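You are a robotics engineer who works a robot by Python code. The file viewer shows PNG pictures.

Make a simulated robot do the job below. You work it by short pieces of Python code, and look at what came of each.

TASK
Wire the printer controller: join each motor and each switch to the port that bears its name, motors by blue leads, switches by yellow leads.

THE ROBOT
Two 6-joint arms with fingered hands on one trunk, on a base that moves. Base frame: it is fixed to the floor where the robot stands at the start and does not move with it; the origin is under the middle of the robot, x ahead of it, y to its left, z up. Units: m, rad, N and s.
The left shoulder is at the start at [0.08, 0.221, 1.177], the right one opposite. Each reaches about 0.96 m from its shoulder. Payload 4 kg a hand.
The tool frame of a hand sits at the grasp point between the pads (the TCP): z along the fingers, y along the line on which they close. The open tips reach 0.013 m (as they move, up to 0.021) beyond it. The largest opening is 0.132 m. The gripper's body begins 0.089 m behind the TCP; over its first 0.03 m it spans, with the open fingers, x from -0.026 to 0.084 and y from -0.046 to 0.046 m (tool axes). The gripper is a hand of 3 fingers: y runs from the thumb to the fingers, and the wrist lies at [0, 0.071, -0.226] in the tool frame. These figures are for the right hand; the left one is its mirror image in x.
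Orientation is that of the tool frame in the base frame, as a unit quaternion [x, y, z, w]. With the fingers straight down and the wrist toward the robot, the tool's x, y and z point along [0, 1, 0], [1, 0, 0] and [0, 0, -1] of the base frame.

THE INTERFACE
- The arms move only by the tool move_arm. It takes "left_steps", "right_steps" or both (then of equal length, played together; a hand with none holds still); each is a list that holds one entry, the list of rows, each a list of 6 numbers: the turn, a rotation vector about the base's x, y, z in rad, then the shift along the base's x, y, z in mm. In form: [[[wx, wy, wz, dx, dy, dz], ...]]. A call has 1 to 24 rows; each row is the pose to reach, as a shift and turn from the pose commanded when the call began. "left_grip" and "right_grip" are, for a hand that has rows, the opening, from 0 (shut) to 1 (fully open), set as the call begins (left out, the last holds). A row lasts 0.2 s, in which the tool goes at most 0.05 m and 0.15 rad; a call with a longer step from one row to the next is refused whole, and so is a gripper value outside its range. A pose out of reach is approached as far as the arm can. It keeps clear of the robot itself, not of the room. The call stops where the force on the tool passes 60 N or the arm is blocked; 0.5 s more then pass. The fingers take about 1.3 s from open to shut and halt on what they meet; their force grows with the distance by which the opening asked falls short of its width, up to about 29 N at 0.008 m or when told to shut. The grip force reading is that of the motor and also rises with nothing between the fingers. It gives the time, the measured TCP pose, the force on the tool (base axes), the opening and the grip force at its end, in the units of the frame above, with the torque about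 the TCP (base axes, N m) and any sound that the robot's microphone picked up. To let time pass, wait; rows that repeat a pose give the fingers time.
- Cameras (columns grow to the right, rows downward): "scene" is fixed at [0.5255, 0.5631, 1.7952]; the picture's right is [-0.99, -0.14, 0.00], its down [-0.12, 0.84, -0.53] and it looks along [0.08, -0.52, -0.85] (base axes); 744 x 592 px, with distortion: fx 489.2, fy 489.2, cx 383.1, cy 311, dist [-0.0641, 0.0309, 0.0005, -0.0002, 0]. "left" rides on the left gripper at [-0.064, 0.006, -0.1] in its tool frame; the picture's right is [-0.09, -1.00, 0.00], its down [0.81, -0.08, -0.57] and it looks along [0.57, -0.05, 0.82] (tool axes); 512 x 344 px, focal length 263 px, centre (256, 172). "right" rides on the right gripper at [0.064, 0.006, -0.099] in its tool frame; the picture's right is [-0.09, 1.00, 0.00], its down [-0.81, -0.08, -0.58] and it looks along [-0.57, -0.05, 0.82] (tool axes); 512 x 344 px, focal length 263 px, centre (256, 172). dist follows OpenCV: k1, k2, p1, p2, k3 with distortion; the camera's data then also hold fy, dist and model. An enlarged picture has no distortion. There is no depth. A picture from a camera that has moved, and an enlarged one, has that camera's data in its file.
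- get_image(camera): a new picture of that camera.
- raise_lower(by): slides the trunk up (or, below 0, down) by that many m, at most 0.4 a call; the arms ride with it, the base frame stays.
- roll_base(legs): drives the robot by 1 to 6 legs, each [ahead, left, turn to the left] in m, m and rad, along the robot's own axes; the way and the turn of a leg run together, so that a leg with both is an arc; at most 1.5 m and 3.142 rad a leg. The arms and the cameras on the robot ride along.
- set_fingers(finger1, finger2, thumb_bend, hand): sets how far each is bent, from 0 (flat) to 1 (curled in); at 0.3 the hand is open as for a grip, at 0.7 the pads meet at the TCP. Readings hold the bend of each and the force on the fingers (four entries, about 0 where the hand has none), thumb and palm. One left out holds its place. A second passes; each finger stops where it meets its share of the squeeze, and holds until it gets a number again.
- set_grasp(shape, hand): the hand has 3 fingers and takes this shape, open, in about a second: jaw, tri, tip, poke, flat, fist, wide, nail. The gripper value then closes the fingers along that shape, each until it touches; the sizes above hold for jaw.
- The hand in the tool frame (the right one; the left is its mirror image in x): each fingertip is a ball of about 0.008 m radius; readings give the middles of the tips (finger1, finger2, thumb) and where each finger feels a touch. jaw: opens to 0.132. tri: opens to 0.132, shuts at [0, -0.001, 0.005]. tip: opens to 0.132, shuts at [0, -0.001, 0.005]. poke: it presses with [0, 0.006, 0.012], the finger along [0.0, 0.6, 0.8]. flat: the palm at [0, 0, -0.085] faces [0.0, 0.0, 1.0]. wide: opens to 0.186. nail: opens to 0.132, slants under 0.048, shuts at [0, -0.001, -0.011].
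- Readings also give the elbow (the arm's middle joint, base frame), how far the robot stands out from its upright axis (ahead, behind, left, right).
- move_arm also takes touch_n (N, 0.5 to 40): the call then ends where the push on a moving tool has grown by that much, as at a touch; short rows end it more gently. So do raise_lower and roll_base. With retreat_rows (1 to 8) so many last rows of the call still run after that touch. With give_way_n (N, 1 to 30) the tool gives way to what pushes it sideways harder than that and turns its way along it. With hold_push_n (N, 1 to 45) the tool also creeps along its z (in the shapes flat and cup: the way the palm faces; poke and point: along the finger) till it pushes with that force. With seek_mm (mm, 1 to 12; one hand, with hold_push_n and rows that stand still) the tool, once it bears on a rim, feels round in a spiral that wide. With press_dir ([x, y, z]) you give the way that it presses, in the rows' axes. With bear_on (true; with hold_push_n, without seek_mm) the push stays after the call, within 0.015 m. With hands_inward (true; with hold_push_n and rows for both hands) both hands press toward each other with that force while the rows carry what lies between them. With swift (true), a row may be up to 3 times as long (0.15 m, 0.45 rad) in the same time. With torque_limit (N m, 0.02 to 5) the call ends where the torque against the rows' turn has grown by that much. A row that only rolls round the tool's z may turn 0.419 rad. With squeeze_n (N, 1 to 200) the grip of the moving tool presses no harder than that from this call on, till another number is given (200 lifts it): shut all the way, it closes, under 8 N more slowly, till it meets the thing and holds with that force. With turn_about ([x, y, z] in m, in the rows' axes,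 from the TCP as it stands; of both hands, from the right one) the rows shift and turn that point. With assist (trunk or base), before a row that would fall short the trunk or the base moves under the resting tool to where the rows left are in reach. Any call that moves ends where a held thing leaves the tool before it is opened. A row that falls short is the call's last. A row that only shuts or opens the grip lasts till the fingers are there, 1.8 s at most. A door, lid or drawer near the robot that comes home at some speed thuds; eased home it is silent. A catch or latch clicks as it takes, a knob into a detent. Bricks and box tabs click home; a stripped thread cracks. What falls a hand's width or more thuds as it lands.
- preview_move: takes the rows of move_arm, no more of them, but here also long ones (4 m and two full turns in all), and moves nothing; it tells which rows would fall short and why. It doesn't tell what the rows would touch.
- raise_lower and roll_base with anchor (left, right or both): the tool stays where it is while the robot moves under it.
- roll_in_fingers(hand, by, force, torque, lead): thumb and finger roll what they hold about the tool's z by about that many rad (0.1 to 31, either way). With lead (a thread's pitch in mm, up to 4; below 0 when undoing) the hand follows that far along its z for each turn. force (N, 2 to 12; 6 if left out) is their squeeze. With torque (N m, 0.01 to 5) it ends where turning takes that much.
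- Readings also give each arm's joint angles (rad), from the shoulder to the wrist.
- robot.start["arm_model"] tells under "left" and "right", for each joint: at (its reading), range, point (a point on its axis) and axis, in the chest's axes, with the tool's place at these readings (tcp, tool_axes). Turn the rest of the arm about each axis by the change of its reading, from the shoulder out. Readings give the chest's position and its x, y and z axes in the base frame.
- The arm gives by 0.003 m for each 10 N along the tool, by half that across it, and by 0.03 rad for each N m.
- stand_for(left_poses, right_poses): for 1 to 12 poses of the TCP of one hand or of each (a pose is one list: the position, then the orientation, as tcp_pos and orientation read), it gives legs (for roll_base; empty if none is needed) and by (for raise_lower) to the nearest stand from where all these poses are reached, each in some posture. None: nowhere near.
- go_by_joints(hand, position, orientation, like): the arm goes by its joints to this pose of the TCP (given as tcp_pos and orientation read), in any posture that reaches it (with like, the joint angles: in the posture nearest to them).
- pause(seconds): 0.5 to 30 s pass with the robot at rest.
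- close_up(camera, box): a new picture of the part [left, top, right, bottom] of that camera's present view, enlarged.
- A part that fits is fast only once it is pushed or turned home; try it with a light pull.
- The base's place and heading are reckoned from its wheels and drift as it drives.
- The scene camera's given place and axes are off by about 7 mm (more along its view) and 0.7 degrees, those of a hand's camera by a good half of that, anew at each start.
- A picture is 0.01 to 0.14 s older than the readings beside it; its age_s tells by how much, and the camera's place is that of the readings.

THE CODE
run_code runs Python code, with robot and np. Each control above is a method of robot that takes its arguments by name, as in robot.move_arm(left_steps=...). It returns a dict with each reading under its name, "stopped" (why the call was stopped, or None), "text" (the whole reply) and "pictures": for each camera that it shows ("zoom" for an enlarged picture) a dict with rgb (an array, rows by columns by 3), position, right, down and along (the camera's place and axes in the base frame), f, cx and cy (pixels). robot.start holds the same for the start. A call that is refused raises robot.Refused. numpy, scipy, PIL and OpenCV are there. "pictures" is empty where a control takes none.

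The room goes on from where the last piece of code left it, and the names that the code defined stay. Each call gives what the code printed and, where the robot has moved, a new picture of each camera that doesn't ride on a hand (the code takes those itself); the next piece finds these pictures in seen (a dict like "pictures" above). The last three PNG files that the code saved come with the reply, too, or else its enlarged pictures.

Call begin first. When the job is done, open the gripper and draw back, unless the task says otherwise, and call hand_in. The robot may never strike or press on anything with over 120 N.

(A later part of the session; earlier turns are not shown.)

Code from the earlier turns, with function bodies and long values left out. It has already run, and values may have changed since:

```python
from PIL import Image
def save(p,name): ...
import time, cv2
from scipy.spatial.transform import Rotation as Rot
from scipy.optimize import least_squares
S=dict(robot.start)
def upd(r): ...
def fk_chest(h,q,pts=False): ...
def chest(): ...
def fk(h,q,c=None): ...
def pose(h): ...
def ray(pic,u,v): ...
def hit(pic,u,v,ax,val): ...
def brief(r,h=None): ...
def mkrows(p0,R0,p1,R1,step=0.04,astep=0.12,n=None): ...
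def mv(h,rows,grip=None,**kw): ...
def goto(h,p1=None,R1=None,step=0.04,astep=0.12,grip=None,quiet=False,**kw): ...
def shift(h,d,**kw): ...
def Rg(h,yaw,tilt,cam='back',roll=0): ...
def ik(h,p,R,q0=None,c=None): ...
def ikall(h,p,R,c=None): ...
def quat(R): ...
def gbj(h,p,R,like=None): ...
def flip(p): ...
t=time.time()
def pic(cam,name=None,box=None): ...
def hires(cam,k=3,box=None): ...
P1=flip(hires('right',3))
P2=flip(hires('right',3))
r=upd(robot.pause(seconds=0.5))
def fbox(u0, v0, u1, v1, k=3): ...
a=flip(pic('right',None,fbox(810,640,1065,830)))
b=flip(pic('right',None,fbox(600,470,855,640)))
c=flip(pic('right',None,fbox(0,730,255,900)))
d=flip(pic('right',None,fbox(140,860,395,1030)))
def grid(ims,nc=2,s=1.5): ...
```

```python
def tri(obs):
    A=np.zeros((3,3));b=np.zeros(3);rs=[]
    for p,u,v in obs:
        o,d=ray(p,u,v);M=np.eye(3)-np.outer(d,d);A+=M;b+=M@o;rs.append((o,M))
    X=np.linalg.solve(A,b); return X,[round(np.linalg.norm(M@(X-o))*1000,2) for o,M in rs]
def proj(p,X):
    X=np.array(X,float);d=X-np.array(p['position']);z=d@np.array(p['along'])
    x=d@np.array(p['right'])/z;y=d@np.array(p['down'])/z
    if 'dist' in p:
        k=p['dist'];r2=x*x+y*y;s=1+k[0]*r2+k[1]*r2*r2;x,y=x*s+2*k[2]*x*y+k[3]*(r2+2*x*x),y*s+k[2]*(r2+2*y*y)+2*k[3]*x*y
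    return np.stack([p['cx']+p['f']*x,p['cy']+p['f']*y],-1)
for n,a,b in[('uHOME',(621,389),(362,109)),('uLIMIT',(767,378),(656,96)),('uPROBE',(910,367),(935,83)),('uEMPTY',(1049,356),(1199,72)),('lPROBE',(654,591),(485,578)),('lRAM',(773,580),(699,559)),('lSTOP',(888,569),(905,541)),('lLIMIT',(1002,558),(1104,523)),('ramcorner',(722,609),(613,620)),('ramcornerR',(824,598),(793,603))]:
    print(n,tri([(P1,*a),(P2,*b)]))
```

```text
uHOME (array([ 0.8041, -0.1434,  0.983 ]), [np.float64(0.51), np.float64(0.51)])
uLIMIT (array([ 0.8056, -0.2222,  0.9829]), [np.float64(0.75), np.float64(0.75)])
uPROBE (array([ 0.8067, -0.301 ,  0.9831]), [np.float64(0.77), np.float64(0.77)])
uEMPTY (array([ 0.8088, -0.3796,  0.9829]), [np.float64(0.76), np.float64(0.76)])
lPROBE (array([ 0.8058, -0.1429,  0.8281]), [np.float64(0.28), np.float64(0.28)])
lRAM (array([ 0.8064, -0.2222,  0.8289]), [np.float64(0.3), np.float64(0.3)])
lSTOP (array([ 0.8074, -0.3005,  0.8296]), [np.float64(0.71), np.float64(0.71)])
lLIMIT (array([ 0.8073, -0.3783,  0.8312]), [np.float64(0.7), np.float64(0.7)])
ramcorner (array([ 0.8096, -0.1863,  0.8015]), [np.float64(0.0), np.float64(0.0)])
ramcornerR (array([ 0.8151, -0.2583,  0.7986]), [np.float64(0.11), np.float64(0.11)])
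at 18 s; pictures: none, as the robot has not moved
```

```python
UP=['SHOULDER','ELBOW','LIFT','RAM','AUGER','HOME','LIMIT','PROBE','EMPTY','STOP']
LO=['LIFT','AUGER','SHOULDER','HOME','ELBOW','PROBE','RAM','STOP','LIMIT','EMPTY']
MOT={'SHOULDER','ELBOW','LIFT','RAM','AUGER'}
PORT={}
for i in range(10):
    y=-0.1432+(5-i)*0.0788
    PORT['u'+UP[i]]=np.array([0.806,y,0.983]);PORT['l'+LO[i]]=np.array([0.806,y,0.829])
CAL={'right':np.zeros(6),'left':np.zeros(6)}
def applycal(raw,c):
    pos,Rc=raw; return pos+Rc@c[3:], Rc@Rot.from_rotvec(c[:3]).as_matrix()
def pic(cam,name=None,box=None):
    r=robot.get_image(camera=cam) if box is None else robot.close_up(camera=cam,box=[int(round(b)) for b in box])
    p=dict(r['pictures'][cam if box is None else 'zoom'])
    p['cx']-=.5;p['cy']-=.5
    Rc=np.array([p['right'],p['down'],p['along']]).T; U,_,Vt=np.linalg.svd(Rc); Rc=U@Vt
    p['raw']=(np.array(p['position']),Rc); p['cam']=cam
    if cam in CAL:
        pos,Rc=applycal(p['raw'],CAL[cam]); p.update(position=pos,right=Rc[:,0],down=Rc[:,1],along=Rc[:,2])
    if cam!='scene': p['pose']=pose(cam)
    if name: save(p,name)
    return p
def zoomat(cam,X,size,p0=None):
    if p0 is None:p0=pic(cam)
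    W,H=(744,592) if cam=='scene' else (512,344)
    q=dict(p0);q.pop('dist',None)
    uv=proj(q,X); z=(np.array(X)-p0['position'])@p0['along']
    if z<0.02 or not(5<uv[0]<W-5 and 5<uv[1]<H-5): return None
    h=min(H,max(H/6,size*p0['f']/z)); w=h*W/H
    l=np.clip(uv[0]-w/2,0,W-w);t=np.clip(uv[1]-h/2,0,H-h)
    return pic(cam,None,[l,t,l+w,t+h])
def rectify(p,X0,eu,ev,nu,nv,res):
    # plane picture: centre X0, columns along eu, rows along ev
    uu,vv=np.meshgrid((np.arange(nu)-(nu-1)/2)*res,(np.arange(nv)-(nv-1)/2)*res)
    X=np.array(X0)+uu[...,None]*np.array(eu)+vv[...,None]*np.array(ev)
    m=proj(p,X).astype(np.float32)
    m[((X-p['position'])@p['along'])<0.005]=-10
    return cv2.remap(p['rgb'],m[...,0],m[...,1],cv2.INTER_LINEAR,borderValue=(255,0,255))
def findport(cam,name,p0=None,X=None,tol=0.009):
    X=PORT[name] if X is None else X
    p=zoomat(cam,X,0.05,p0)
    if p is None:return None
    res=0.0001;N=400
    im=rectify(p,X,[0,-1,0],[0,0,-1],N,N,res); g=cv2.GaussianBlur(im.astype(np.float32).mean(2),(0,0),1)
    c=g[100:300,100:300]; hi=np.percentile(c,75); lo=np.percentile(c,1)
    m=(g<lo+0.35*(hi-lo)).astype(np.uint8)
    n,lab,st,cen=cv2.connectedComponentsWithStats(m)
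    W,H=(125,85) if name[1:] in MOT else (40,40)
    best=None
    for k in range(1,n):
        w,h,a=st[k,2],st[k,3],st[k,4]
        if abs(w/W-1)<.3 and abs(h/H-1)<.3 and a>0.65*w*h and np.linalg.norm(cen[k]-199.5)*res<tol: best=k
    if best is None:return None
    Xp=X+np.array([0,-1,0])*(cen[best][0]-199.5)*res+np.array([0,0,-1])*(cen[best][1]-199.5)*res
    u,v=proj(p,Xp)
    return dict(name=name,X=Xp,raw=p['raw'],xy=np.array([(u-p['cx'])/p['f'],(v-p['cy'])/p['f']]),size=st[best,2:4]*res,im=im,o=p['position'])
def settle(t=0.5): return upd(robot.pause(seconds=t))
OBS=[]
def collect(cam,names=None):
    p0=pic(cam);out=[]
    for n in (names or PORT):
        o=findport(cam,n,p0)
        if o: out.append(o); 
    print([(o['name'],((o['X']-PORT[o['name']])[1:]*1000).round(1).tolist()) for o in out])
    return out
o=collect('right');OBS+=o
print([x['size'] for x in o])
Image.fromarray(grid([x['im'] for x in o],4,0.7)).save('a.png')
```

```text
[('lHOME', [5.9, -3.4]), ('uHOME', [0.1, 0.2]), ('lPROBE', [0.3, -1.0]), ('uLIMIT', [-0.8, 0.2]), ('lRAM', [-0.6, 0.1]), ('uPROBE', [-0.6, 0.1]), ('lSTOP', [-0.3, 1.3]), ('lLIMIT', [1.2, 2.4])]
[array([0.0049, 0.0046]), array([0.0048, 0.0045]), array([0.0048, 0.0046]), array([0.0048, 0.0046]), array([0.0132, 0.0093]), array([0.0047, 0.0045]), array([0.0047, 0.0045]), array([0.0046, 0.0045])]
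at 18 s; pictures: a.png
```

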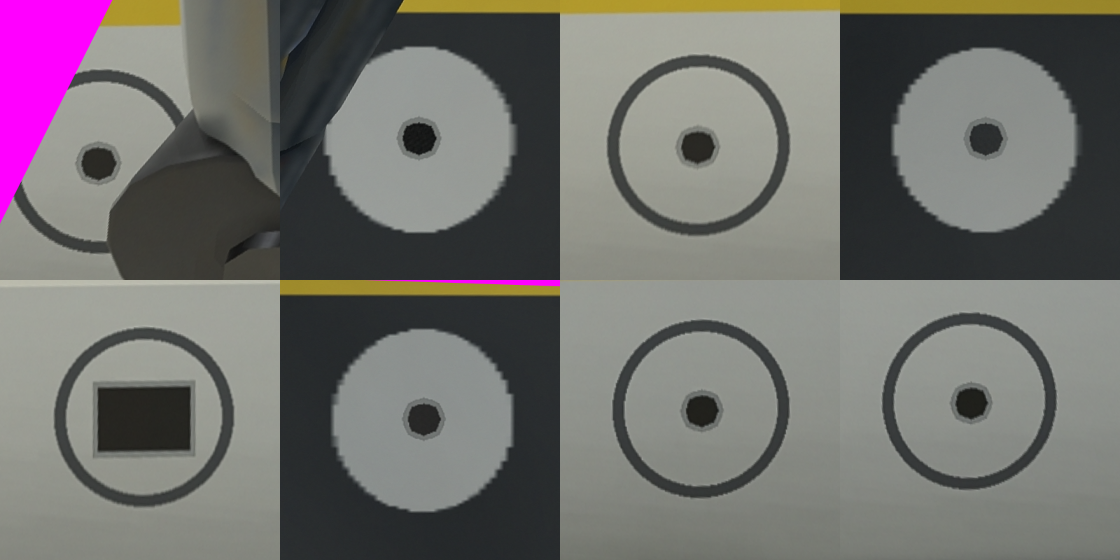

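```python
def check(h,p1,R1,n=6,q=None,p0=None,R0=None,c=None):
    if p0 is None:p0,R0=pose(h)
    q=np.array(S[h+'_joint angles']) if q is None else q
    w=Rot.from_matrix(R1@R0.T).as_rotvec();worst=0;Q=[]
    for k in range(1,n+1):
        q,e=ik(h,p0+(np.array(p1)-p0)*k/n,Rot.from_rotvec(w*k/n).as_matrix()@R0,q,c);worst=max(worst,e);Q.append(q)
    return worst,q
poses=[([0.68,-0.30,0.92],(-20,30,0)),([0.68,-0.16,0.92],(25,30,0)),([0.68,-0.2,1.0],(0,45,0)),([0.66,-0.2,0.95],(0,10,20)),([0.66,-0.2,0.95],(0,30,-25)),([0.62,-0.05,0.96],(0,25,0)),([0.68,-0.06,0.92],(-20,25,0))]
for p,(y,t,ro) in poses:
    R=Rg('right',y,t,roll=ro); e,q=check('right',p,R)
    print(p,y,t,ro,round(e,4),q.round(2))
    if e>0.002: continue
    goto('right',p,R,quiet=True); settle(); print(pose('right')[0]-p,S['chest position'])
    OBS+=collect('right')
```

```text
[0.68, -0.3, 0.92] -20 30 0 0.0 [-0.05  0.38  0.    1.37 -0.83 -1.58 -1.06]
[ 0.0029 -0.0015  0.0004] [0.0048, 0.0016, 1.4271]
[('lPROBE', [3.9, -2.9]), ('lRAM', [2.5, -1.5]), ('uPROBE', [2.8, -1.1]), ('lSTOP', [2.5, -0.1]), ('uEMPTY', [4.1, -1.0]), ('lLIMIT', [3.8, 1.3]), ('uSTOP', [6.8, -1.0]), ('lEMPTY', [6.6, 2.7])]
[0.68, -0.16, 0.92] 25 30 0 0.0 [-0.16  0.26  0.    1.55 -0.59 -1.18 -1.6 ]
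[-0.001  -0.0013  0.0001] [0.0045, 0.0019, 1.4271]
[('uRAM', [3.7, -1.5]), ('lHOME', [3.5, -5.5]), ('uAUGER', [0.2, -1.5]), ('lELBOW', [0.1, -4.1]), ('uHOME', [-1.8, -1.5]), ('lPROBE', [-2.0, -2.7]), ('lRAM', [-2.5, -1.3]), ('lSTOP', [-1.7, 0.1])]
[0.68, -0.2, 1.0] 0 45 0 0.0 [-0.2   0.21  0.    1.73 -0.85 -1.4  -1.16]
[ 0.0009 -0.0001 -0.0017] [0.0044, 0.0019, 1.4271]
[('uRAM', [2.5, -3.7]), ('lELBOW', [1.7, -6.0]), ('uHOME', [-0.3, -2.6]), ('lPROBE', [-0.5, -4.3]), ('uLIMIT', [-1.1, -2.2]), ('lRAM', [-1.2, -2.5]), ('uPROBE', [-0.6, -1.7]), ('lSTOP', [-0.7, -0.7]), ('lLIMIT', [1.1, 0.9]), ('lEMPTY', [4.3, 2.6])]
[0.66, -0.2, 0.95] 0 10 20 0.0 [-0.02  0.47  0.    1.42 -0.36 -1.75 -1.55]
[-0.0008  0.0009  0.0007] [0.005, 0.0016, 1.4271]
[('lHOME', [2.9, -3.9]), ('lELBOW', [-0.2, -2.5]), ('uHOME', [-2.6, -0.5]), ('lPROBE', [-2.1, -1.3]), ('lRAM', [-2.6, 0.1]), ('lSTOP', [-2.1, 1.4])]
[0.66, -0.2, 0.95] 0 30 -25 0.0 [-0.34  0.31  0.    1.41 -1.23 -1.55 -1.24]
[0.0003 0.0005 0.0012] [0.0045, 0.0022, 1.4262]
[('uHOME', [0.5, -1.5]), ('lPROBE', [0.6, -3.3]), ('uLIMIT', [-0.1, -1.4]), ('lRAM', [-0.1, -2.0]), ('uPROBE', [0.5, -1.4]), ('lSTOP', [0.3, -0.8]), ('lLIMIT', [1.9, 0.4]), ('uSTOP', [5.0, -1.2]), ('lEMPTY', [4.6, 1.6])]
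[0.62, -0.05, 0.96] 0 25 0 0.0 [-0.5   0.36  0.    1.54 -0.84 -1.82 -1.17]
[-0.0012  0.0003 -0.0014] [0.0045, 0.0025, 1.4262]
[('lSHOULDER', [1.1, -5.1]), ('uRAM', [-1.6, -1.0]), ('lHOME', [-1.5, -3.9]), ('uAUGER', [-3.1, -0.8]), ('lELBOW', [-3.0, -2.6]), ('uHOME', [-3.6, -0.6]), ('lPROBE', [-3.5, -1.3]), ('uLIMIT', [-3.1, -0.4]), ('lRAM', [-2.9, -0.1]), ('lLIMIT', [1.3, 2.2])]
[0.68, -0.06, 0.92] -20 25 0 0.0 [-0.45  0.62  0.    1.   -0.78 -1.85 -0.75]
[0.0006 0.0007 0.0014] [0.0048, 0.0017, 1.4266]
[('lSHOULDER', [2.4, -4.3]), ('lHOME', [-0.8, -3.0]), ('uAUGER', [-2.5, 0.9]), ('lELBOW', [-2.6, -1.5]), ('uHOME', [-2.9, 0.9]), ('lPROBE', [-2.9, -0.1]), ('uLIMIT', [-1.9, 0.9]), ('lRAM', [-1.8, 1.2]), ('lSTOP', [0.6, 2.5])]
at 33 s; pictures: scene, 196_zoom.png, 197_zoom.png, 198_zoom.png
```

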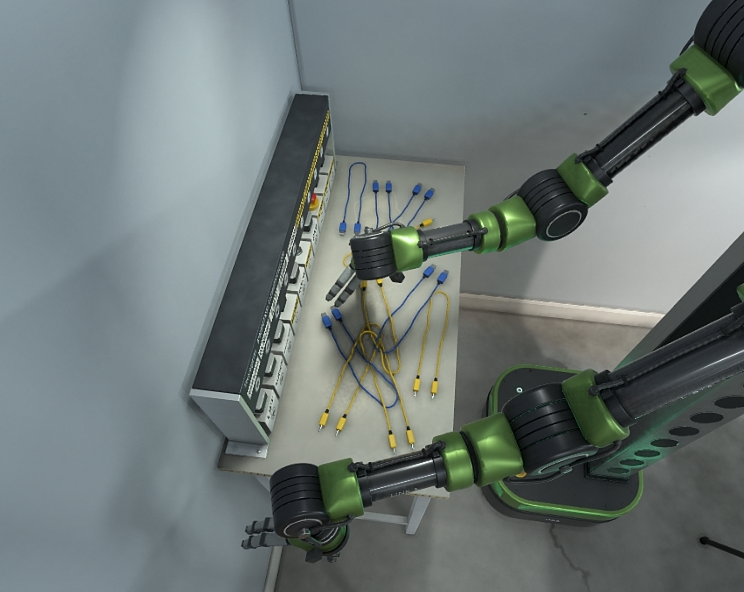

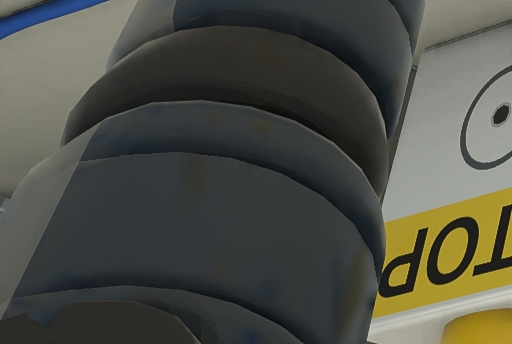

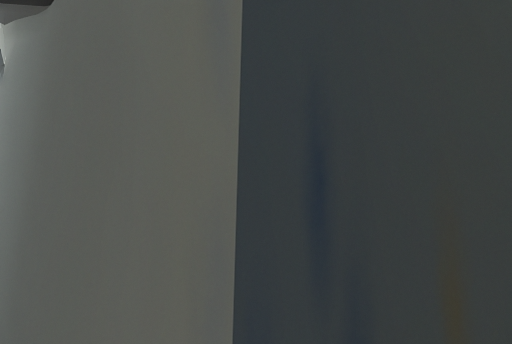

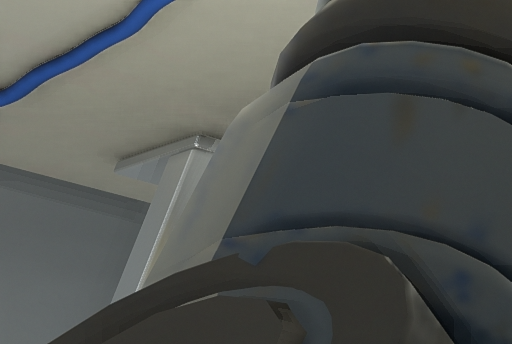

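```python
def portmodel(g,name):
    x0,y0,yaw,pitch,zu,zl,dxl,dyl=g
    i=(UP if name[0]=='u' else LO).index(name[1:])
    e=np.array([-np.sin(yaw),np.cos(yaw),0]);n=np.array([np.cos(yaw),np.sin(yaw),0])
    X=np.array([x0,y0,zu if name[0]=='u' else zl])+e*(5-i)*pitch
    if name[0]=='l':X=X+n*dxl+e*dyl
    return X
def bundle(OBS,g0,c0,fixg=False):
    keys=[];vi=[]
    for o in OBS:
        k=tuple(o['raw'][0].round(4))
        if k not in keys:keys.append(k)
        vi.append(keys.index(k))
    nv=len(keys)
    def f(x):
        c=x[:6];g=x[6:14];V=x[14:].reshape(nv,6);res=[]
        for o,i in zip(OBS,vi):
            pos,Rc=applycal(o['raw'],c+V[i]);d=Rc.T@(portmodel(g,o['name'])-pos)
            res+=list((d[:2]/d[2]-o['xy'])*d[2]/0.00015)
        res+=list((V[:,:3]/0.002).ravel())+list((V[:,3:]/0.0005).ravel())+list(c[:3]/0.01)+list(c[3:]/0.005)
        if fixg: res+=list((g-g0)/np.array([.002,.002,.003,1e-5,.001,.001,1e-4,1e-4]))
        return np.array(res)
    s=least_squares(f,np.r_[c0,g0,np.zeros(nv*6)],loss='soft_l1',x_scale=1e-3)
    C=np.linalg.inv(s.jac.T@s.jac)
    print('rms mm',np.sqrt(np.mean(s.fun[:2*len(OBS)]**2))*0.15,'sd',np.sqrt(np.diag(C))[:14])
    print('V',s.x[14:].reshape(nv,6))
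    return s.x[:6],s.x[6:14]
c,G=bundle(OBS,np.array([.806,-.1432,0,.0788,.983,.829,0,0]),np.zeros(6))
print(c,G)
Image.fromarray(np.zeros((8,8,3),np.uint8)).save('a.png')
```

```text
rms mm 0.2214768220527051 sd [0.0028 0.0022 0.0014 0.0009 0.001  0.001  0.001  0.0009 0.0024 0.0002 0.0012 0.0013 0.0004 0.0001]
V [[ 0.0008 -0.0005 -0.0008  0.0003 -0.0001  0.0002]
 [ 0.      0.0002  0.0016 -0.001   0.0005 -0.0001]
 [-0.0007 -0.0001  0.0019 -0.0002  0.0007 -0.0008]
 [-0.0003 -0.0005  0.0008  0.     -0.0005 -0.0006]
 [-0.0002 -0.0001 -0.0028  0.0006 -0.      0.0001]
 [-0.0013  0.0005 -0.0003 -0.0002  0.0001  0.0003]
 [ 0.0005  0.0003 -0.0004  0.0002  0.      0.0005]
 [ 0.0013  0.0001 -0.0004  0.     -0.0008  0.0001]]
[ 0.0007 -0.0024  0.0008  0.0008 -0.0008  0.0056] [ 0.8054 -0.1448  0.0218  0.0779  0.9792  0.8273 -0.0002  0.    ]
at 33 s; pictures: a.png
```

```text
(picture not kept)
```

```python
def bundle2(OBS,g0,c0,usef=True):
    keys=[];vi=[]
    for o in OBS:
        k=tuple(o['raw'][0].round(4))
        if k not in keys:keys.append(k)
        vi.append(keys.index(k))
    nv=len(keys)
    def f(x):
        c=x[:6];g=x[6:14];e=x[14:18];V=x[18:].reshape(nv,6);res=[]
        for o,i in zip(OBS,vi):
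            pos,Rc=applycal(o['raw'],c+V[i]);d=Rc.T@(portmodel(g,o['name'])-pos)
            xy=d[:2]/d[2]; xy=xy*(1+e[0]+e[1]*(xy@xy))+e[2:4]
            res+=list((xy-o['xy'])*d[2]/0.0001)
        res+=list((V[:,:3]/0.002).ravel())+list((V[:,3:]/0.0005).ravel())+list(c[:3]/0.01)+list(c[3:]/0.005)+list(e/(0.02 if usef else 1e-6))
        return np.array(res)
    s=least_squares(f,np.r_[c0,g0,np.zeros(4+nv*6)],loss='soft_l1',x_scale=1e-3)
    C=np.linalg.inv(s.jac.T@s.jac)
    r=s.fun[:2*len(OBS)].reshape(-1,2)*0.1
    print('rms mm',np.sqrt(np.mean(r**2)),'sd',np.sqrt(np.diag(C))[:18]); print(s.x[:18])
    print('V',s.x[18:].reshape(nv,6))
    for n in PORT:
        rr=[r[i] for i,o in enumerate(OBS) if o['name']==n]
        if rr:print(n,len(rr),np.mean(rr,0).round(2),np.std(rr,0).round(2))
    return s.x
x=bundle2(OBS,G,c)
```

```text
rms mm 0.2154312534649608 sd [0.0028 0.0022 0.0014 0.0009 0.0011 0.0012 0.001  0.0009 0.0024 0.0002 0.0012 0.0013 0.0004 0.0001 0.0018 0.0005 0.0009 0.0016]
[ 0.0004 -0.0027  0.0009  0.0008 -0.001   0.0053  0.8052 -0.1448  0.0216  0.078   0.9792  0.8273 -0.0001  0.      0.0007 -0.0006 -0.0003 -0.0003]
V [[ 0.0009 -0.0008 -0.0008  0.0004 -0.0001  0.0002]
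 [ 0.0002  0.0001  0.0018 -0.0011  0.0006 -0.0001]
 [-0.0004  0.0002  0.0016 -0.0002  0.0008 -0.0007]
 [-0.001  -0.0003  0.0008 -0.     -0.0007 -0.0007]
 [-0.0001 -0.0004 -0.0029  0.0007 -0.      0.0001]
 [-0.0012  0.0005 -0.0003 -0.0002  0.0001  0.0003]
 [ 0.0006  0.0005 -0.0004  0.0001  0.      0.0005]
 [ 0.001  -0.0001 -0.0001  0.0001 -0.0009  0.0002]]
lSHOULDER 2 [-0.01 -0.  ] [0.02 0.01]
uRAM 3 [ 0.81 -0.02] [1.19 0.  ]
lHOME 5 [0.01 0.01] [0.04 0.01]
uAUGER 3 [-0.02  0.01] [0.03 0.02]
lELBOW 5 [-0.02  0.01] [0.05 0.04]
uHOME 7 [-0.01 -0.  ] [0.03 0.02]
lPROBE 8 [0.02 0.  ] [0.02 0.02]
uLIMIT 5 [0.01 0.01] [0.01 0.01]
lRAM 8 [-0.02 -0.01] [0.01 0.01]
uPROBE 4 [0. 0.] [0.04 0.02]
lSTOP 7 [ 0.01 -0.  ] [0.01 0.02]
uEMPTY 1 [ 0.   -0.01] [0. 0.]
lLIMIT 5 [-0.    0.01] [0.01 0.01]
uSTOP 2 [ 0.02 -0.  ] [0.   0.01]
lEMPTY 3 [-0.01 -0.  ] [0.01 0.01]
at 33 s; pictures: none, as the robot has not moved
```

```python
CAL['right']=np.array([0.0007,-0.0025,0.0008,0.0008,-0.0009,0.0054]); G=np.array([0.8053,-0.1448,0.0217,0.078,0.9792,0.8273,0,0])
for n in PORT: PORT[n]=portmodel(G,n)
goto('right',[0.62,-0.2,0.95],Rg('right',0,20))
ims=[]
def gripto(h,g,n=1,**kw): return mv(h,[[0]*6]*n,g,**kw)
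for sh in('tip','tri','nail','jaw'):
    upd(robot.set_grasp(shape=sh,hand='right'))
    for g in(0.4,0.25,0.12):
        gripto('right',g); print(sh,g,S['right_width'],S['right_fingertips'],S['right_bend'])
    ims.append(flip(pic('right'))['rgb'])
Image.fromarray(grid(ims,2,1.4)).save('a.png')
```

```text
right p [0.6182, -0.2041, 0.9503] F [0.5, -0.4, -0.5] T [0.01, 0.02, 0.01] w 0.132 g 0.0 ff [0.0, 0.1, 0.0, 0.0, 0.1, 0.0] q [-0.187, 0.264, 0.0, 1.681, -0.754, -1.703, -1.457]
  txt: right joints allow a turn about the tool's z of: [0.524, -1.396]
tip 0.4 0.0525 [[0.0107, 0.0345, 0.0055], [-0.0117, 0.034, 0.0047], [0.0, -0.0356, 0.0045]] [0.54, 0.54, 0.54]
tip 0.25 0.0288 [[0.0125, 0.0199, 0.0032], [-0.0121, 0.0195, 0.0036], [0.0007, -0.0193, 0.0022]] [0.63, 0.63, 0.62]
tip 0.12 0.014 [[0.0114, 0.0148, 0.0047], [-0.011, 0.0155, 0.005], [-0.0001, -0.0166, 0.0046]] [0.65, 0.65, 0.66]
tri 0.4 0.0519 [[0.0121, 0.0338, 0.0053], [-0.0112, 0.034, 0.0055], [-0.0001, -0.0354, 0.0037]] [0.54, 0.54, 0.54]
tri 0.25 0.0314 [[0.0124, 0.0228, 0.0052], [-0.012, 0.0225, 0.0046], [0.0, -0.0232, 0.0038]] [0.61, 0.61, 0.61]
tri 0.12 0.0143 [[0.012, 0.0155, 0.006], [-0.0116, 0.0147, 0.006], [0.0, -0.0181, 0.0045]] [0.65, 0.65, 0.65]
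nail 0.4 0.0529 [[0.0118, 0.0313, -0.0068], [-0.0127, 0.0332, -0.0073], [0.0, -0.0327, -0.0096]] [0.58, 0.58, 0.48]
nail 0.25 0.032 [[0.0117, 0.0232, -0.0113], [-0.0118, 0.0231, -0.0111], [-0.0001, -0.0239, -0.0135]] [0.66, 0.66, 0.48]
nail 0.12 0.0151 [[0.0112, 0.0157, -0.011], [-0.0114, 0.0159, -0.0106], [0.0001, -0.0174, -0.0121]] [0.71, 0.71, 0.51]
jaw 0.4 0.0519 [[0.0118, 0.0347, 0.0047], [-0.0117, 0.0337, 0.0046], [-0.0011, -0.0349, 0.0043]] [0.55, 0.55, 0.54]
jaw 0.25 0.0321 [[0.0116, 0.0237, 0.0054], [-0.012, 0.0242, 0.005], [0.0004, -0.0218, 0.0033]] [0.61, 0.61, 0.61]
jaw 0.12 0.0149 [[0.0121, 0.0145, 0.005], [-0.0122, 0.0152, 0.0046], [-0.0006, -0.0137, 0.0031]] [0.66, 0.66, 0.66]
at 57 s; pictures: scene, a.png
```

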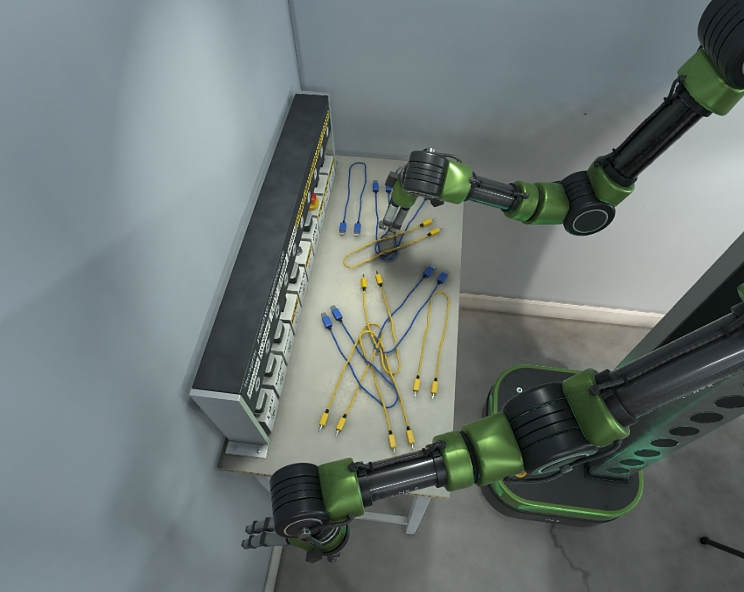

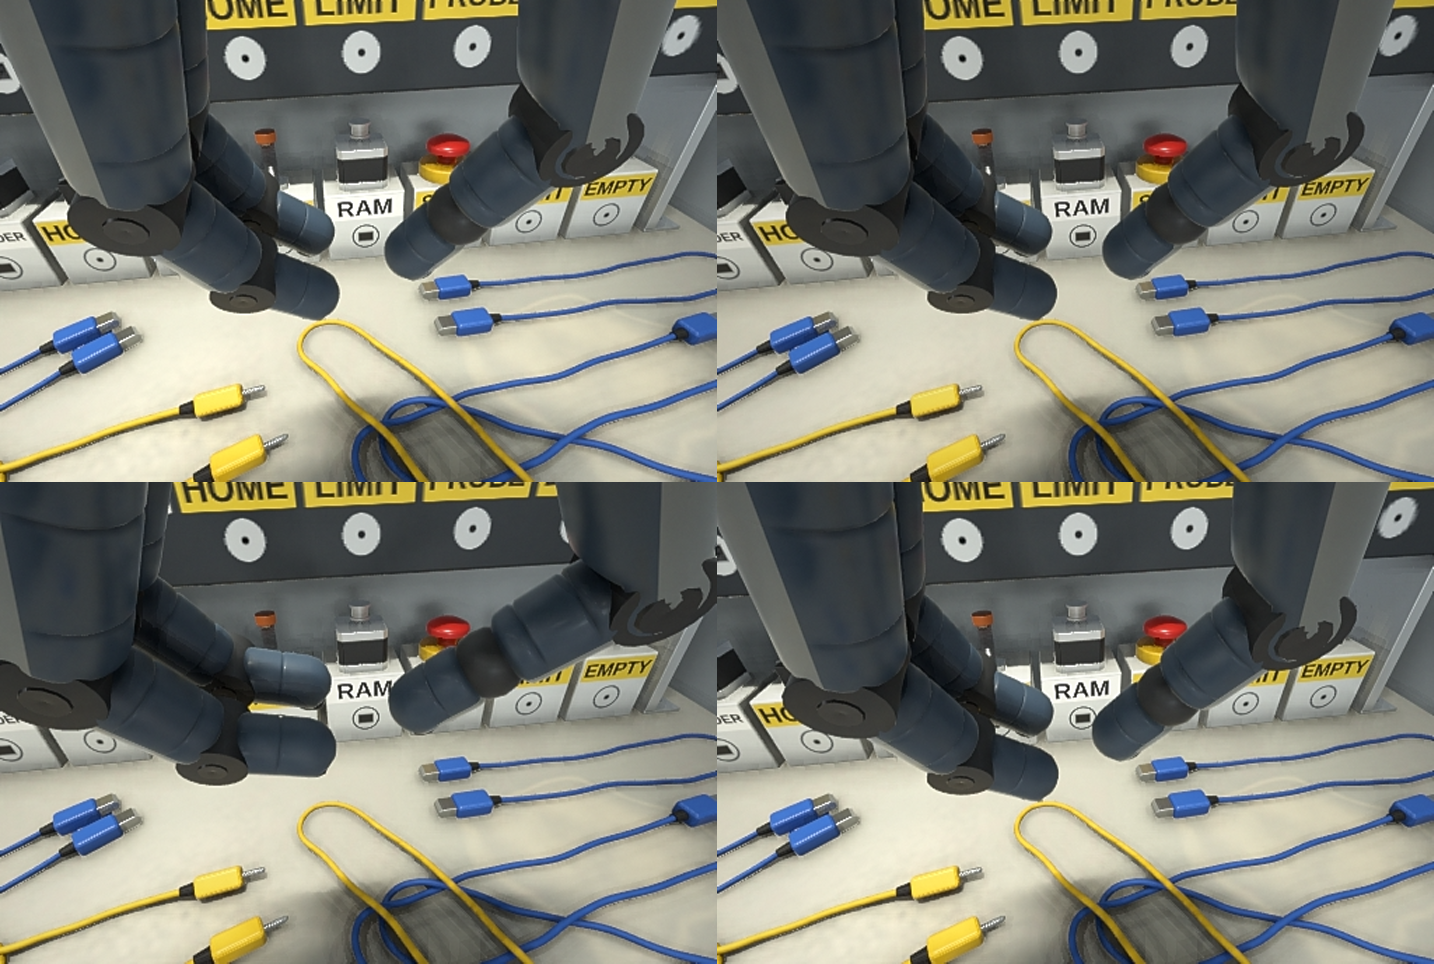

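```python
gripto('right',1.0)
goto('right',[0.70,-0.22,0.89],Rg('right',0,0),quiet=True); settle()
A1=flip(hires('right',5,[110,20,400,200])); save(A1,'a.png')
goto('right',[0.68,-0.20,0.88],Rg('right',-45,20),quiet=True); settle(); brief(r,'right')
A2=flip(hires('right',5,[110,20,400,200])); save(A2,'b.png')
```

```text
right p [0.6795, -0.1981, 0.8796] F [0.4, 0.0, 1.0] T [0.01, 0.0, -0.04] w 0.1304 g 0.0 ff [0.0, 0.0, 0.0, 0.0, 0.0, 0.1] q [-0.211, 0.686, 0.0, 0.801, -0.648, -1.913, -0.531]
at 63 s; pictures: scene, a.png, b.png
```

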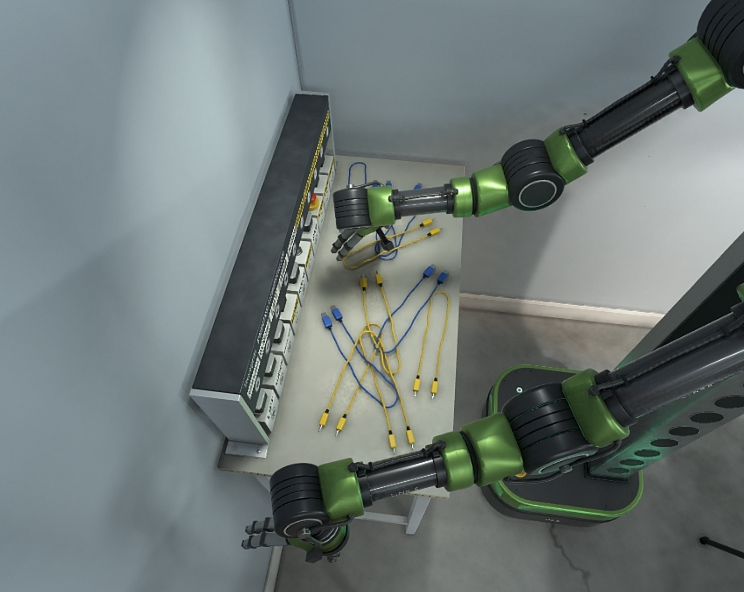

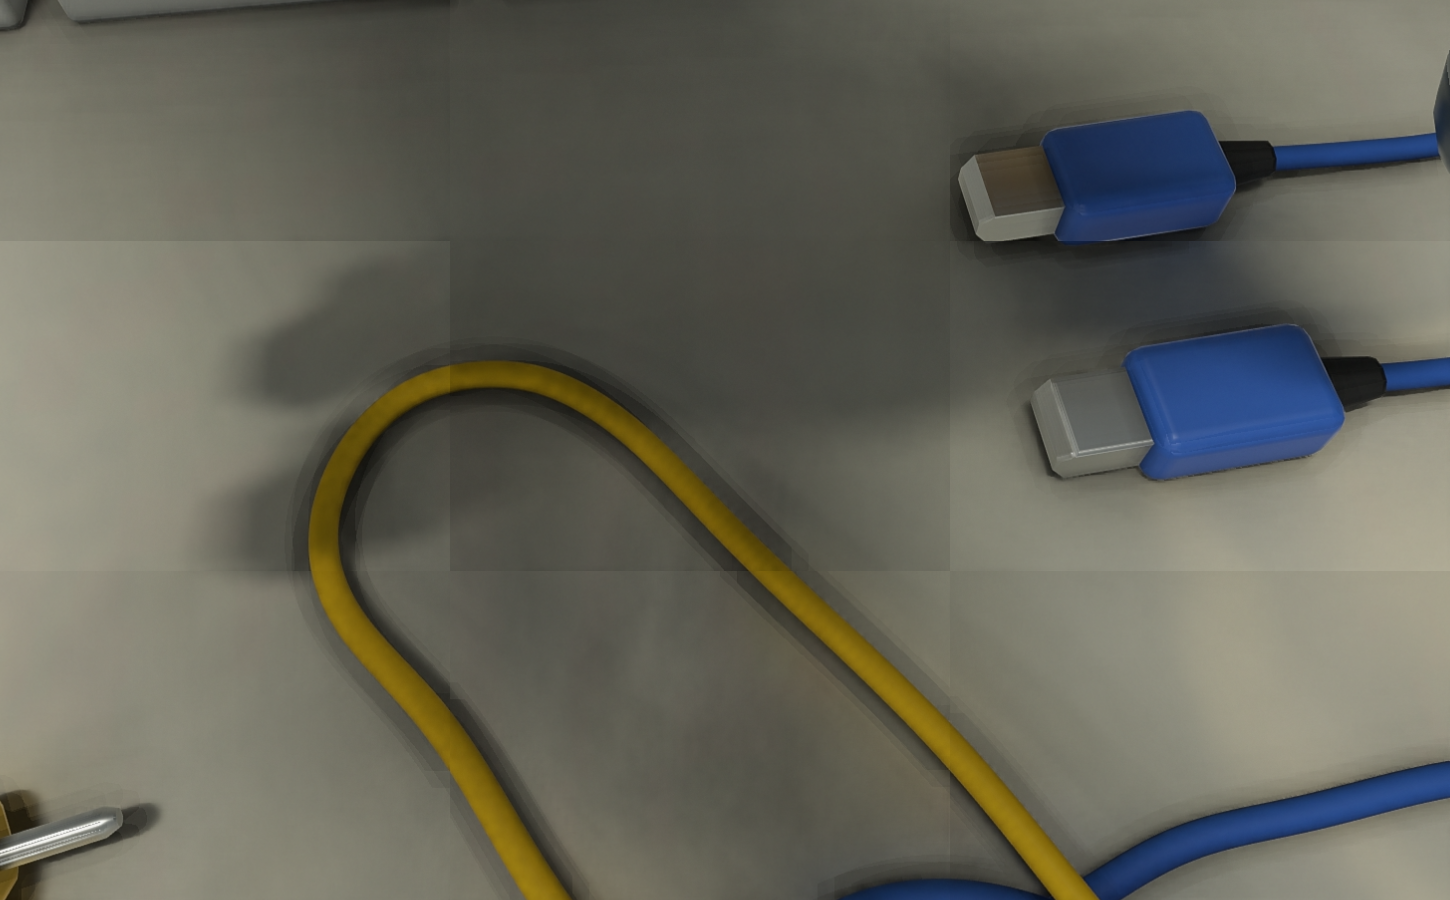

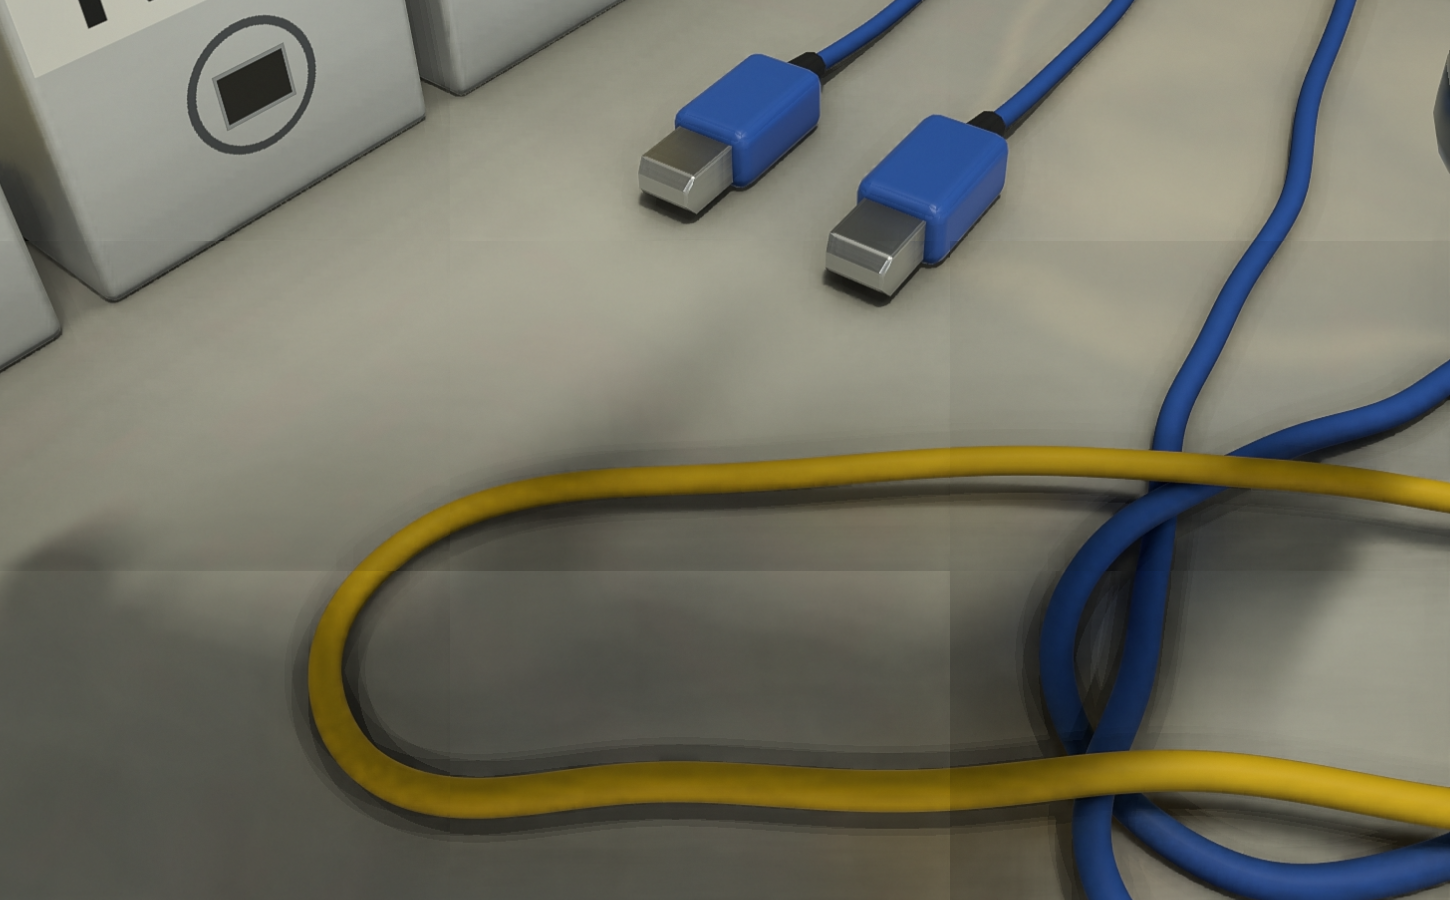

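```python
def cmask(rgb,col):
    a=rgb.astype(np.float32);r,g,b=a[...,0],a[...,1],a[...,2]
    if col=='b': m=(b-r>0.36*b)&(b>45)&(b-g>0.18*b)
    else: m=(r-b>0.5*r)&(r>55)&(g>0.6*r)&(g<1.05*r)
    return m.astype(np.uint8)
def blob(p,col,uv,open_mm=2.0,dist=0.15):
    m=cmask(p['rgb'],col)
    m=cv2.morphologyEx(m,cv2.MORPH_CLOSE,np.ones((3,3),np.uint8))
    k=max(3,int(open_mm*1e-3/dist*p['f'])|1)
    m=cv2.morphologyEx(m,cv2.MORPH_OPEN,cv2.getStructuringElement(cv2.MORPH_ELLIPSE,(k,k)))
    n,lab=cv2.connectedComponents(m)
    ys,xs=np.nonzero(m); 
    if len(ys)==0:return None
    j=np.argmin((xs-uv[0])**2+(ys-uv[1])**2)
    return (lab==lab[ys[j],xs[j]]).astype(np.uint8)
def tangents(p,m,n=48):
    ys,xs=np.nonzero(m);P=np.c_[xs,ys].astype(float);out=[]
    Rc=np.array([p['right'],p['down'],p['along']]).T
    for th in np.arange(n)*2*np.pi/n:
        e=np.array([np.cos(th),np.sin(th)]);s=(P@e).max()+0.4
        nn=np.array([e[0]*p['f'],e[1]*p['f'],e@[p['cx'],p['cy']]-s]);nn=Rc@nn/np.linalg.norm(nn)
        out.append(np.r_[nn,p['position']])
    return np.array(out)
def boxres(T,c,R,dim):
    n=T[:,:3];o=T[:,3:];a=np.array(dim[:3])/2-dim[3]
    return ((c-o)*n).sum(1)+np.abs(n@R)@a+dim[3]
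for uv1,uv2 in(((1230,400),(930,190)),((1140,170),(750,120))):
    T=np.r_[tangents(A1,blob(A1,'b',uv1)),tangents(A2,blob(A2,'b',uv2))]
    X,_=tri([(A1,*uv1),(A2,*uv2)])
    f=lambda x:boxres(T,x[:3],Rot.from_euler('z',x[3]).as_matrix(),x[4:])*1e4
    s=least_squares(f,np.r_[X,1.57,.024,.016,.012,.002],loss='soft_l1',x_scale=[1e-3]*3+[.1]+[1e-3]*4)
    print(s.x,np.std(s.fun)/10)
print(tri([(A1,1053,379),(A2,833,233)]),tri([(A1,1075,456),(A2,890,257)]))
print(hit(A2,115,301,0,0.8065),hit(A2,424,118,0,0.808))
```

```text
[ 0.7096 -0.2877  0.8143  1.6273  0.0247  0.0152  0.0123  0.0017] 0.8247077625592905
[ 0.7467 -0.2847  0.8148  1.6359  0.0254  0.0154  0.0119  0.002 ] 0.7077181141057944
(array([ 0.7137, -0.264 ,  0.8173]), [np.float64(0.39), np.float64(0.39)]) (array([ 0.7027, -0.2641,  0.8179]), [np.float64(0.13), np.float64(0.13)])
[ 0.8065 -0.1899  0.8043] [ 0.808  -0.2574  0.8041]
at 63 s; pictures: none, as the robot has not moved
```

```python
goto('right',[0.62,-0.25,0.95],Rg('right',0,10),quiet=True)
shift('left',[-0.05,0,0.15],step=0.04)
OBSL=[]
poses=[([0.62,0.25,1.0],(0,25,0)),([0.68,0.22,0.93],(20,30,0)),([0.68,0.1,0.93],(-25,30,0)),([0.68,0.15,1.0],(0,45,0)),([0.66,0.15,0.95],(0,10,-20)),([0.66,0.15,0.95],(0,30,25)),([0.64,0.1,0.95],(-45,30,0))]
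for p,(y,t,ro) in poses:
    R=Rg('left',y,t,roll=ro); e,q=check('left',p,R)
    print(p,y,t,ro,round(e,4),q.round(2))
    if e>0.002: break
    r=goto('left',p,R,quiet=True); settle()
    if r['stopped']:break
    OBSL+=collect('left')
save(flip(pic('left')),'a.png')
```

```text
left p [0.6602, 0.4946, 0.9782] F [-0.5, -0.6, 0.7] T [0.03, 0.04, -0.01] w 0.1321 g 0.0 ff [0.0, 0.1, 0.1, 0.1, 0.0, 0.0] q [0.408, 0.618, 0.0, 1.264, -0.257, -2.018, -0.445]
  txt: left hand out of reach, approached as far as the arm can: row 3 (row 3: joint 5 at its end (1 is at the shoulder); short by 0.031 m and 0.0 rad) | left joints allow a turn about the tool's z of: [2.618, 0.0]
[0.62, 0.25, 1.0] 0 25 0 0.0 [-0.1   0.24  0.    1.83 -0.74 -1.68 -1.55]
[('uSHOULDER', [0.3, -0.7]), ('lLIFT', [0.2, -1.0]), ('uELBOW', [-0.3, -0.6]), ('lAUGER', [-0.1, -0.9]), ('lSHOULDER', [-0.4, -0.7]), ('lELBOW', [-0.7, -0.3])]
[0.68, 0.22, 0.93] 20 30 0 0.0 [-0.2   0.41  0.    1.34 -0.85 -1.7  -0.97]
[('uSHOULDER', [0.9, -1.3]), ('lLIFT', [1.0, -3.0]), ('uELBOW', [1.3, -1.8]), ('lAUGER', [0.2, -3.2]), ('lSHOULDER', [-0.6, -3.3])]
[0.68, 0.1, 0.93] -25 30 0 0.0 [-0.28  0.3   0.    1.51 -0.65 -1.26 -1.5 ]
[('lLIFT', [0.3, -3.8]), ('lAUGER', [-0.3, -3.6]), ('uLIFT', [-0.4, -2.1]), ('lSHOULDER', [-0.8, -3.3]), ('uRAM', [-1.5, -1.7]), ('lHOME', [-1.5, -3.0]), ('uAUGER', [-2.5, -1.4]), ('lELBOW', [-2.2, -2.8]), ('lPROBE', [-3.0, -2.5])]
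[0.68, 0.15, 1.0] 0 45 0 0.0 [-0.31  0.25  0.    1.68 -0.9  -1.46 -1.09]
[('uSHOULDER', [1.8, -2.7]), ('lLIFT', [1.2, -4.0]), ('uELBOW', [0.7, -2.6]), ('lAUGER', [0.4, -3.8]), ('uLIFT', [-0.3, -2.5]), ('lSHOULDER', [-0.2, -3.6]), ('lHOME', [-0.9, -3.5]), ('uAUGER', [-2.3, -2.4])]
[0.66, 0.15, 0.95] 0 10 -20 0.0 [-0.11  0.48  0.    1.41 -0.37 -1.77 -1.47]
[('lLIFT', [0.7, -3.1]), ('uELBOW', [-0.3, -1.2]), ('lAUGER', [-0.3, -2.9]), ('uLIFT', [-1.5, -1.2]), ('lSHOULDER', [-1.2, -2.8]), ('lHOME', [-2.0, -2.7]), ('lELBOW', [-2.7, -2.5]), ('lRAM', [-4.1, -2.4])]
[0.66, 0.15, 0.95] 0 30 25 0.0 [-0.44  0.37  0.    1.33 -1.24 -1.63 -1.18]
[('uSHOULDER', [1.8, -0.8]), ('lLIFT', [0.9, -2.0]), ('uELBOW', [0.8, -0.7]), ('lAUGER', [0.3, -2.2]), ('uLIFT', [-0.5, -0.6]), ('lSHOULDER', [-0.5, -2.4])]
[0.64, 0.1, 0.95] -45 30 0 0.0 [-0.21  0.18  0.    1.74 -0.37 -1.15 -1.94]
[('lAUGER', [0.4, -3.5]), ('uLIFT', [0.5, -1.9]), ('lSHOULDER', [-0.2, -3.0]), ('uRAM', [-0.5, -1.4]), ('lHOME', [-0.8, -2.5]), ('uAUGER', [-1.3, -0.9]), ('lELBOW', [-1.3, -2.0]), ('uHOME', [-2.1, -0.4]), ('lPROBE', [-1.9, -1.5]), ('uLIMIT', [-3.0, 0.1]), ('lRAM', [-2.4, -1.0]), ('uPROBE', [-3.8, 0.6]), ('lSTOP', [-2.9, -0.6]), ('uEMPTY', [-4.6, 1.0]), ('lLIMIT', [-3.5, -0.1]), ('uSTOP', [-5.4, 1.4]), ('lEMPTY', [-4.1, 0.4])]
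at 84 s; pictures: scene, a.png
```

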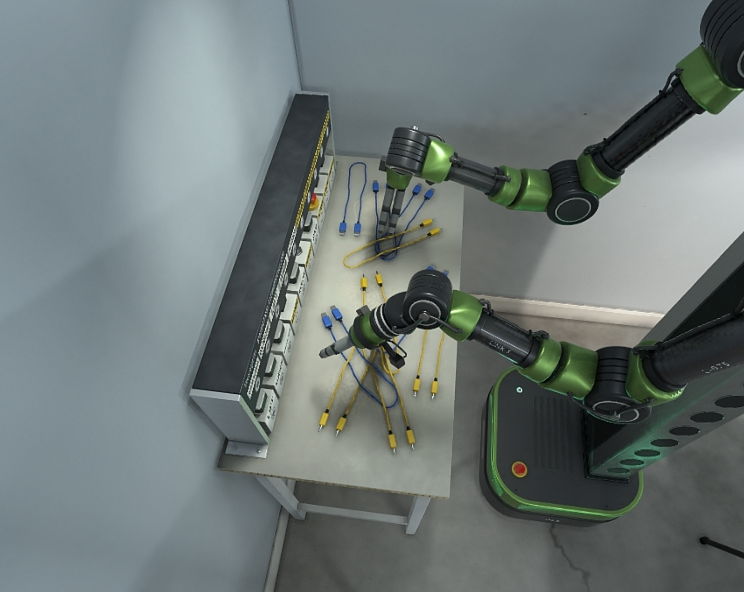

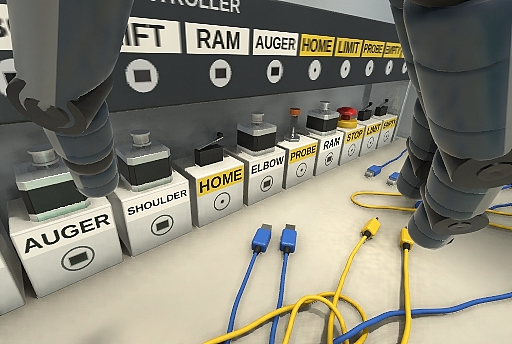

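```python
def bundle3(sets,g0):
    allo=[(k,o) for k,s in enumerate(sets) for o in s]
    keys=[];vi=[]
    for k,o in allo:
        kk=tuple(o['raw'][0].round(4))
        if kk not in keys:keys.append(kk)
        vi.append(keys.index(kk))
    nv=len(keys)
    def f(x):
        c=x[:12].reshape(2,6);g=np.r_[x[12:18],0,0];V=x[18:].reshape(nv,6);res=[]
        cache={}
        for (k,o),i in zip(allo,vi):
            if i not in cache: cache[i]=applycal(o['raw'],c[k]+V[i])
            pos,Rc=cache[i];d=Rc.T@(portmodel(g,o['name'])-pos)
            res+=list((d[:2]/d[2]-o['xy'])*d[2]/0.00005)
        res+=list((V[:,:3]/0.0015).ravel())+list((V[:,3:]/0.0005).ravel())+list((c[:,:3]/0.006).ravel())+list((c[:,3:]/0.003).ravel())+[(g[3]-0.078)/2e-4]
        return np.array(res)
    s=least_squares(f,np.r_[CAL['right'],CAL['left'],g0[:6],np.zeros(nv*6)],loss='cauchy',x_scale=1e-3,f_scale=3)
    print(np.median(np.abs(s.fun[:2*len(allo)]))*.05, s.x[18:].reshape(nv,6).std(0))
    return s.x[:18]
x=bundle3([OBS,OBSL],G); print(x)
CAL['right']=x[:6];CAL['left']=x[6:12];G=np.r_[x[12:18],0,0]
for n in PORT: PORT[n]=portmodel(G,n)
gripto('right',0.125)
goto('right',[0.62,-0.2,0.95],Rg('right',0,0))
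goto('left',[0.62,0.08,1.0],Rg('left',-90,50)); settle()
L1=flip(hires('left',3)); save(L1,'a.png')
```

```text
0.01159453324050071 [0.0007 0.0007 0.001  0.0006 0.0004 0.0005]
[ 0.     -0.0034  0.0012  0.0005 -0.0021  0.0047  0.0078  0.0001  0.0012 -0.0005  0.0031  0.0012  0.8042 -0.1452  0.0209  0.078   0.9786  0.8265]
right p [0.6186, -0.1988, 0.9511] F [0.5, -0.2, 0.5] T [-0.05, -0.04, 0.03] w 0.015 g 0.1 ff [0.0, 0.0, 0.0, 0.1, 0.0, 0.0] q [-0.169, 0.48, 0.0, 1.396, -0.733, -1.911, -1.641]
  txt: right joints allow a turn about the tool's z of: [0.175, -1.396]
left p [0.6204, 0.0797, 1.0017] F [0.8, -0.1, 0.0] T [-0.01, 0.01, 0.01] w 0.1321 g 0.2 ff [0.0, 0.0, 0.0, 0.0, 0.0, 0.1] q [0.07, 0.255, 0.0, 1.642, 0.766, -1.143, -2.915]
  txt: left joints allow a turn about the tool's z of: [0.0, -1.571]
at 91 s; pictures: scene, a.png
```

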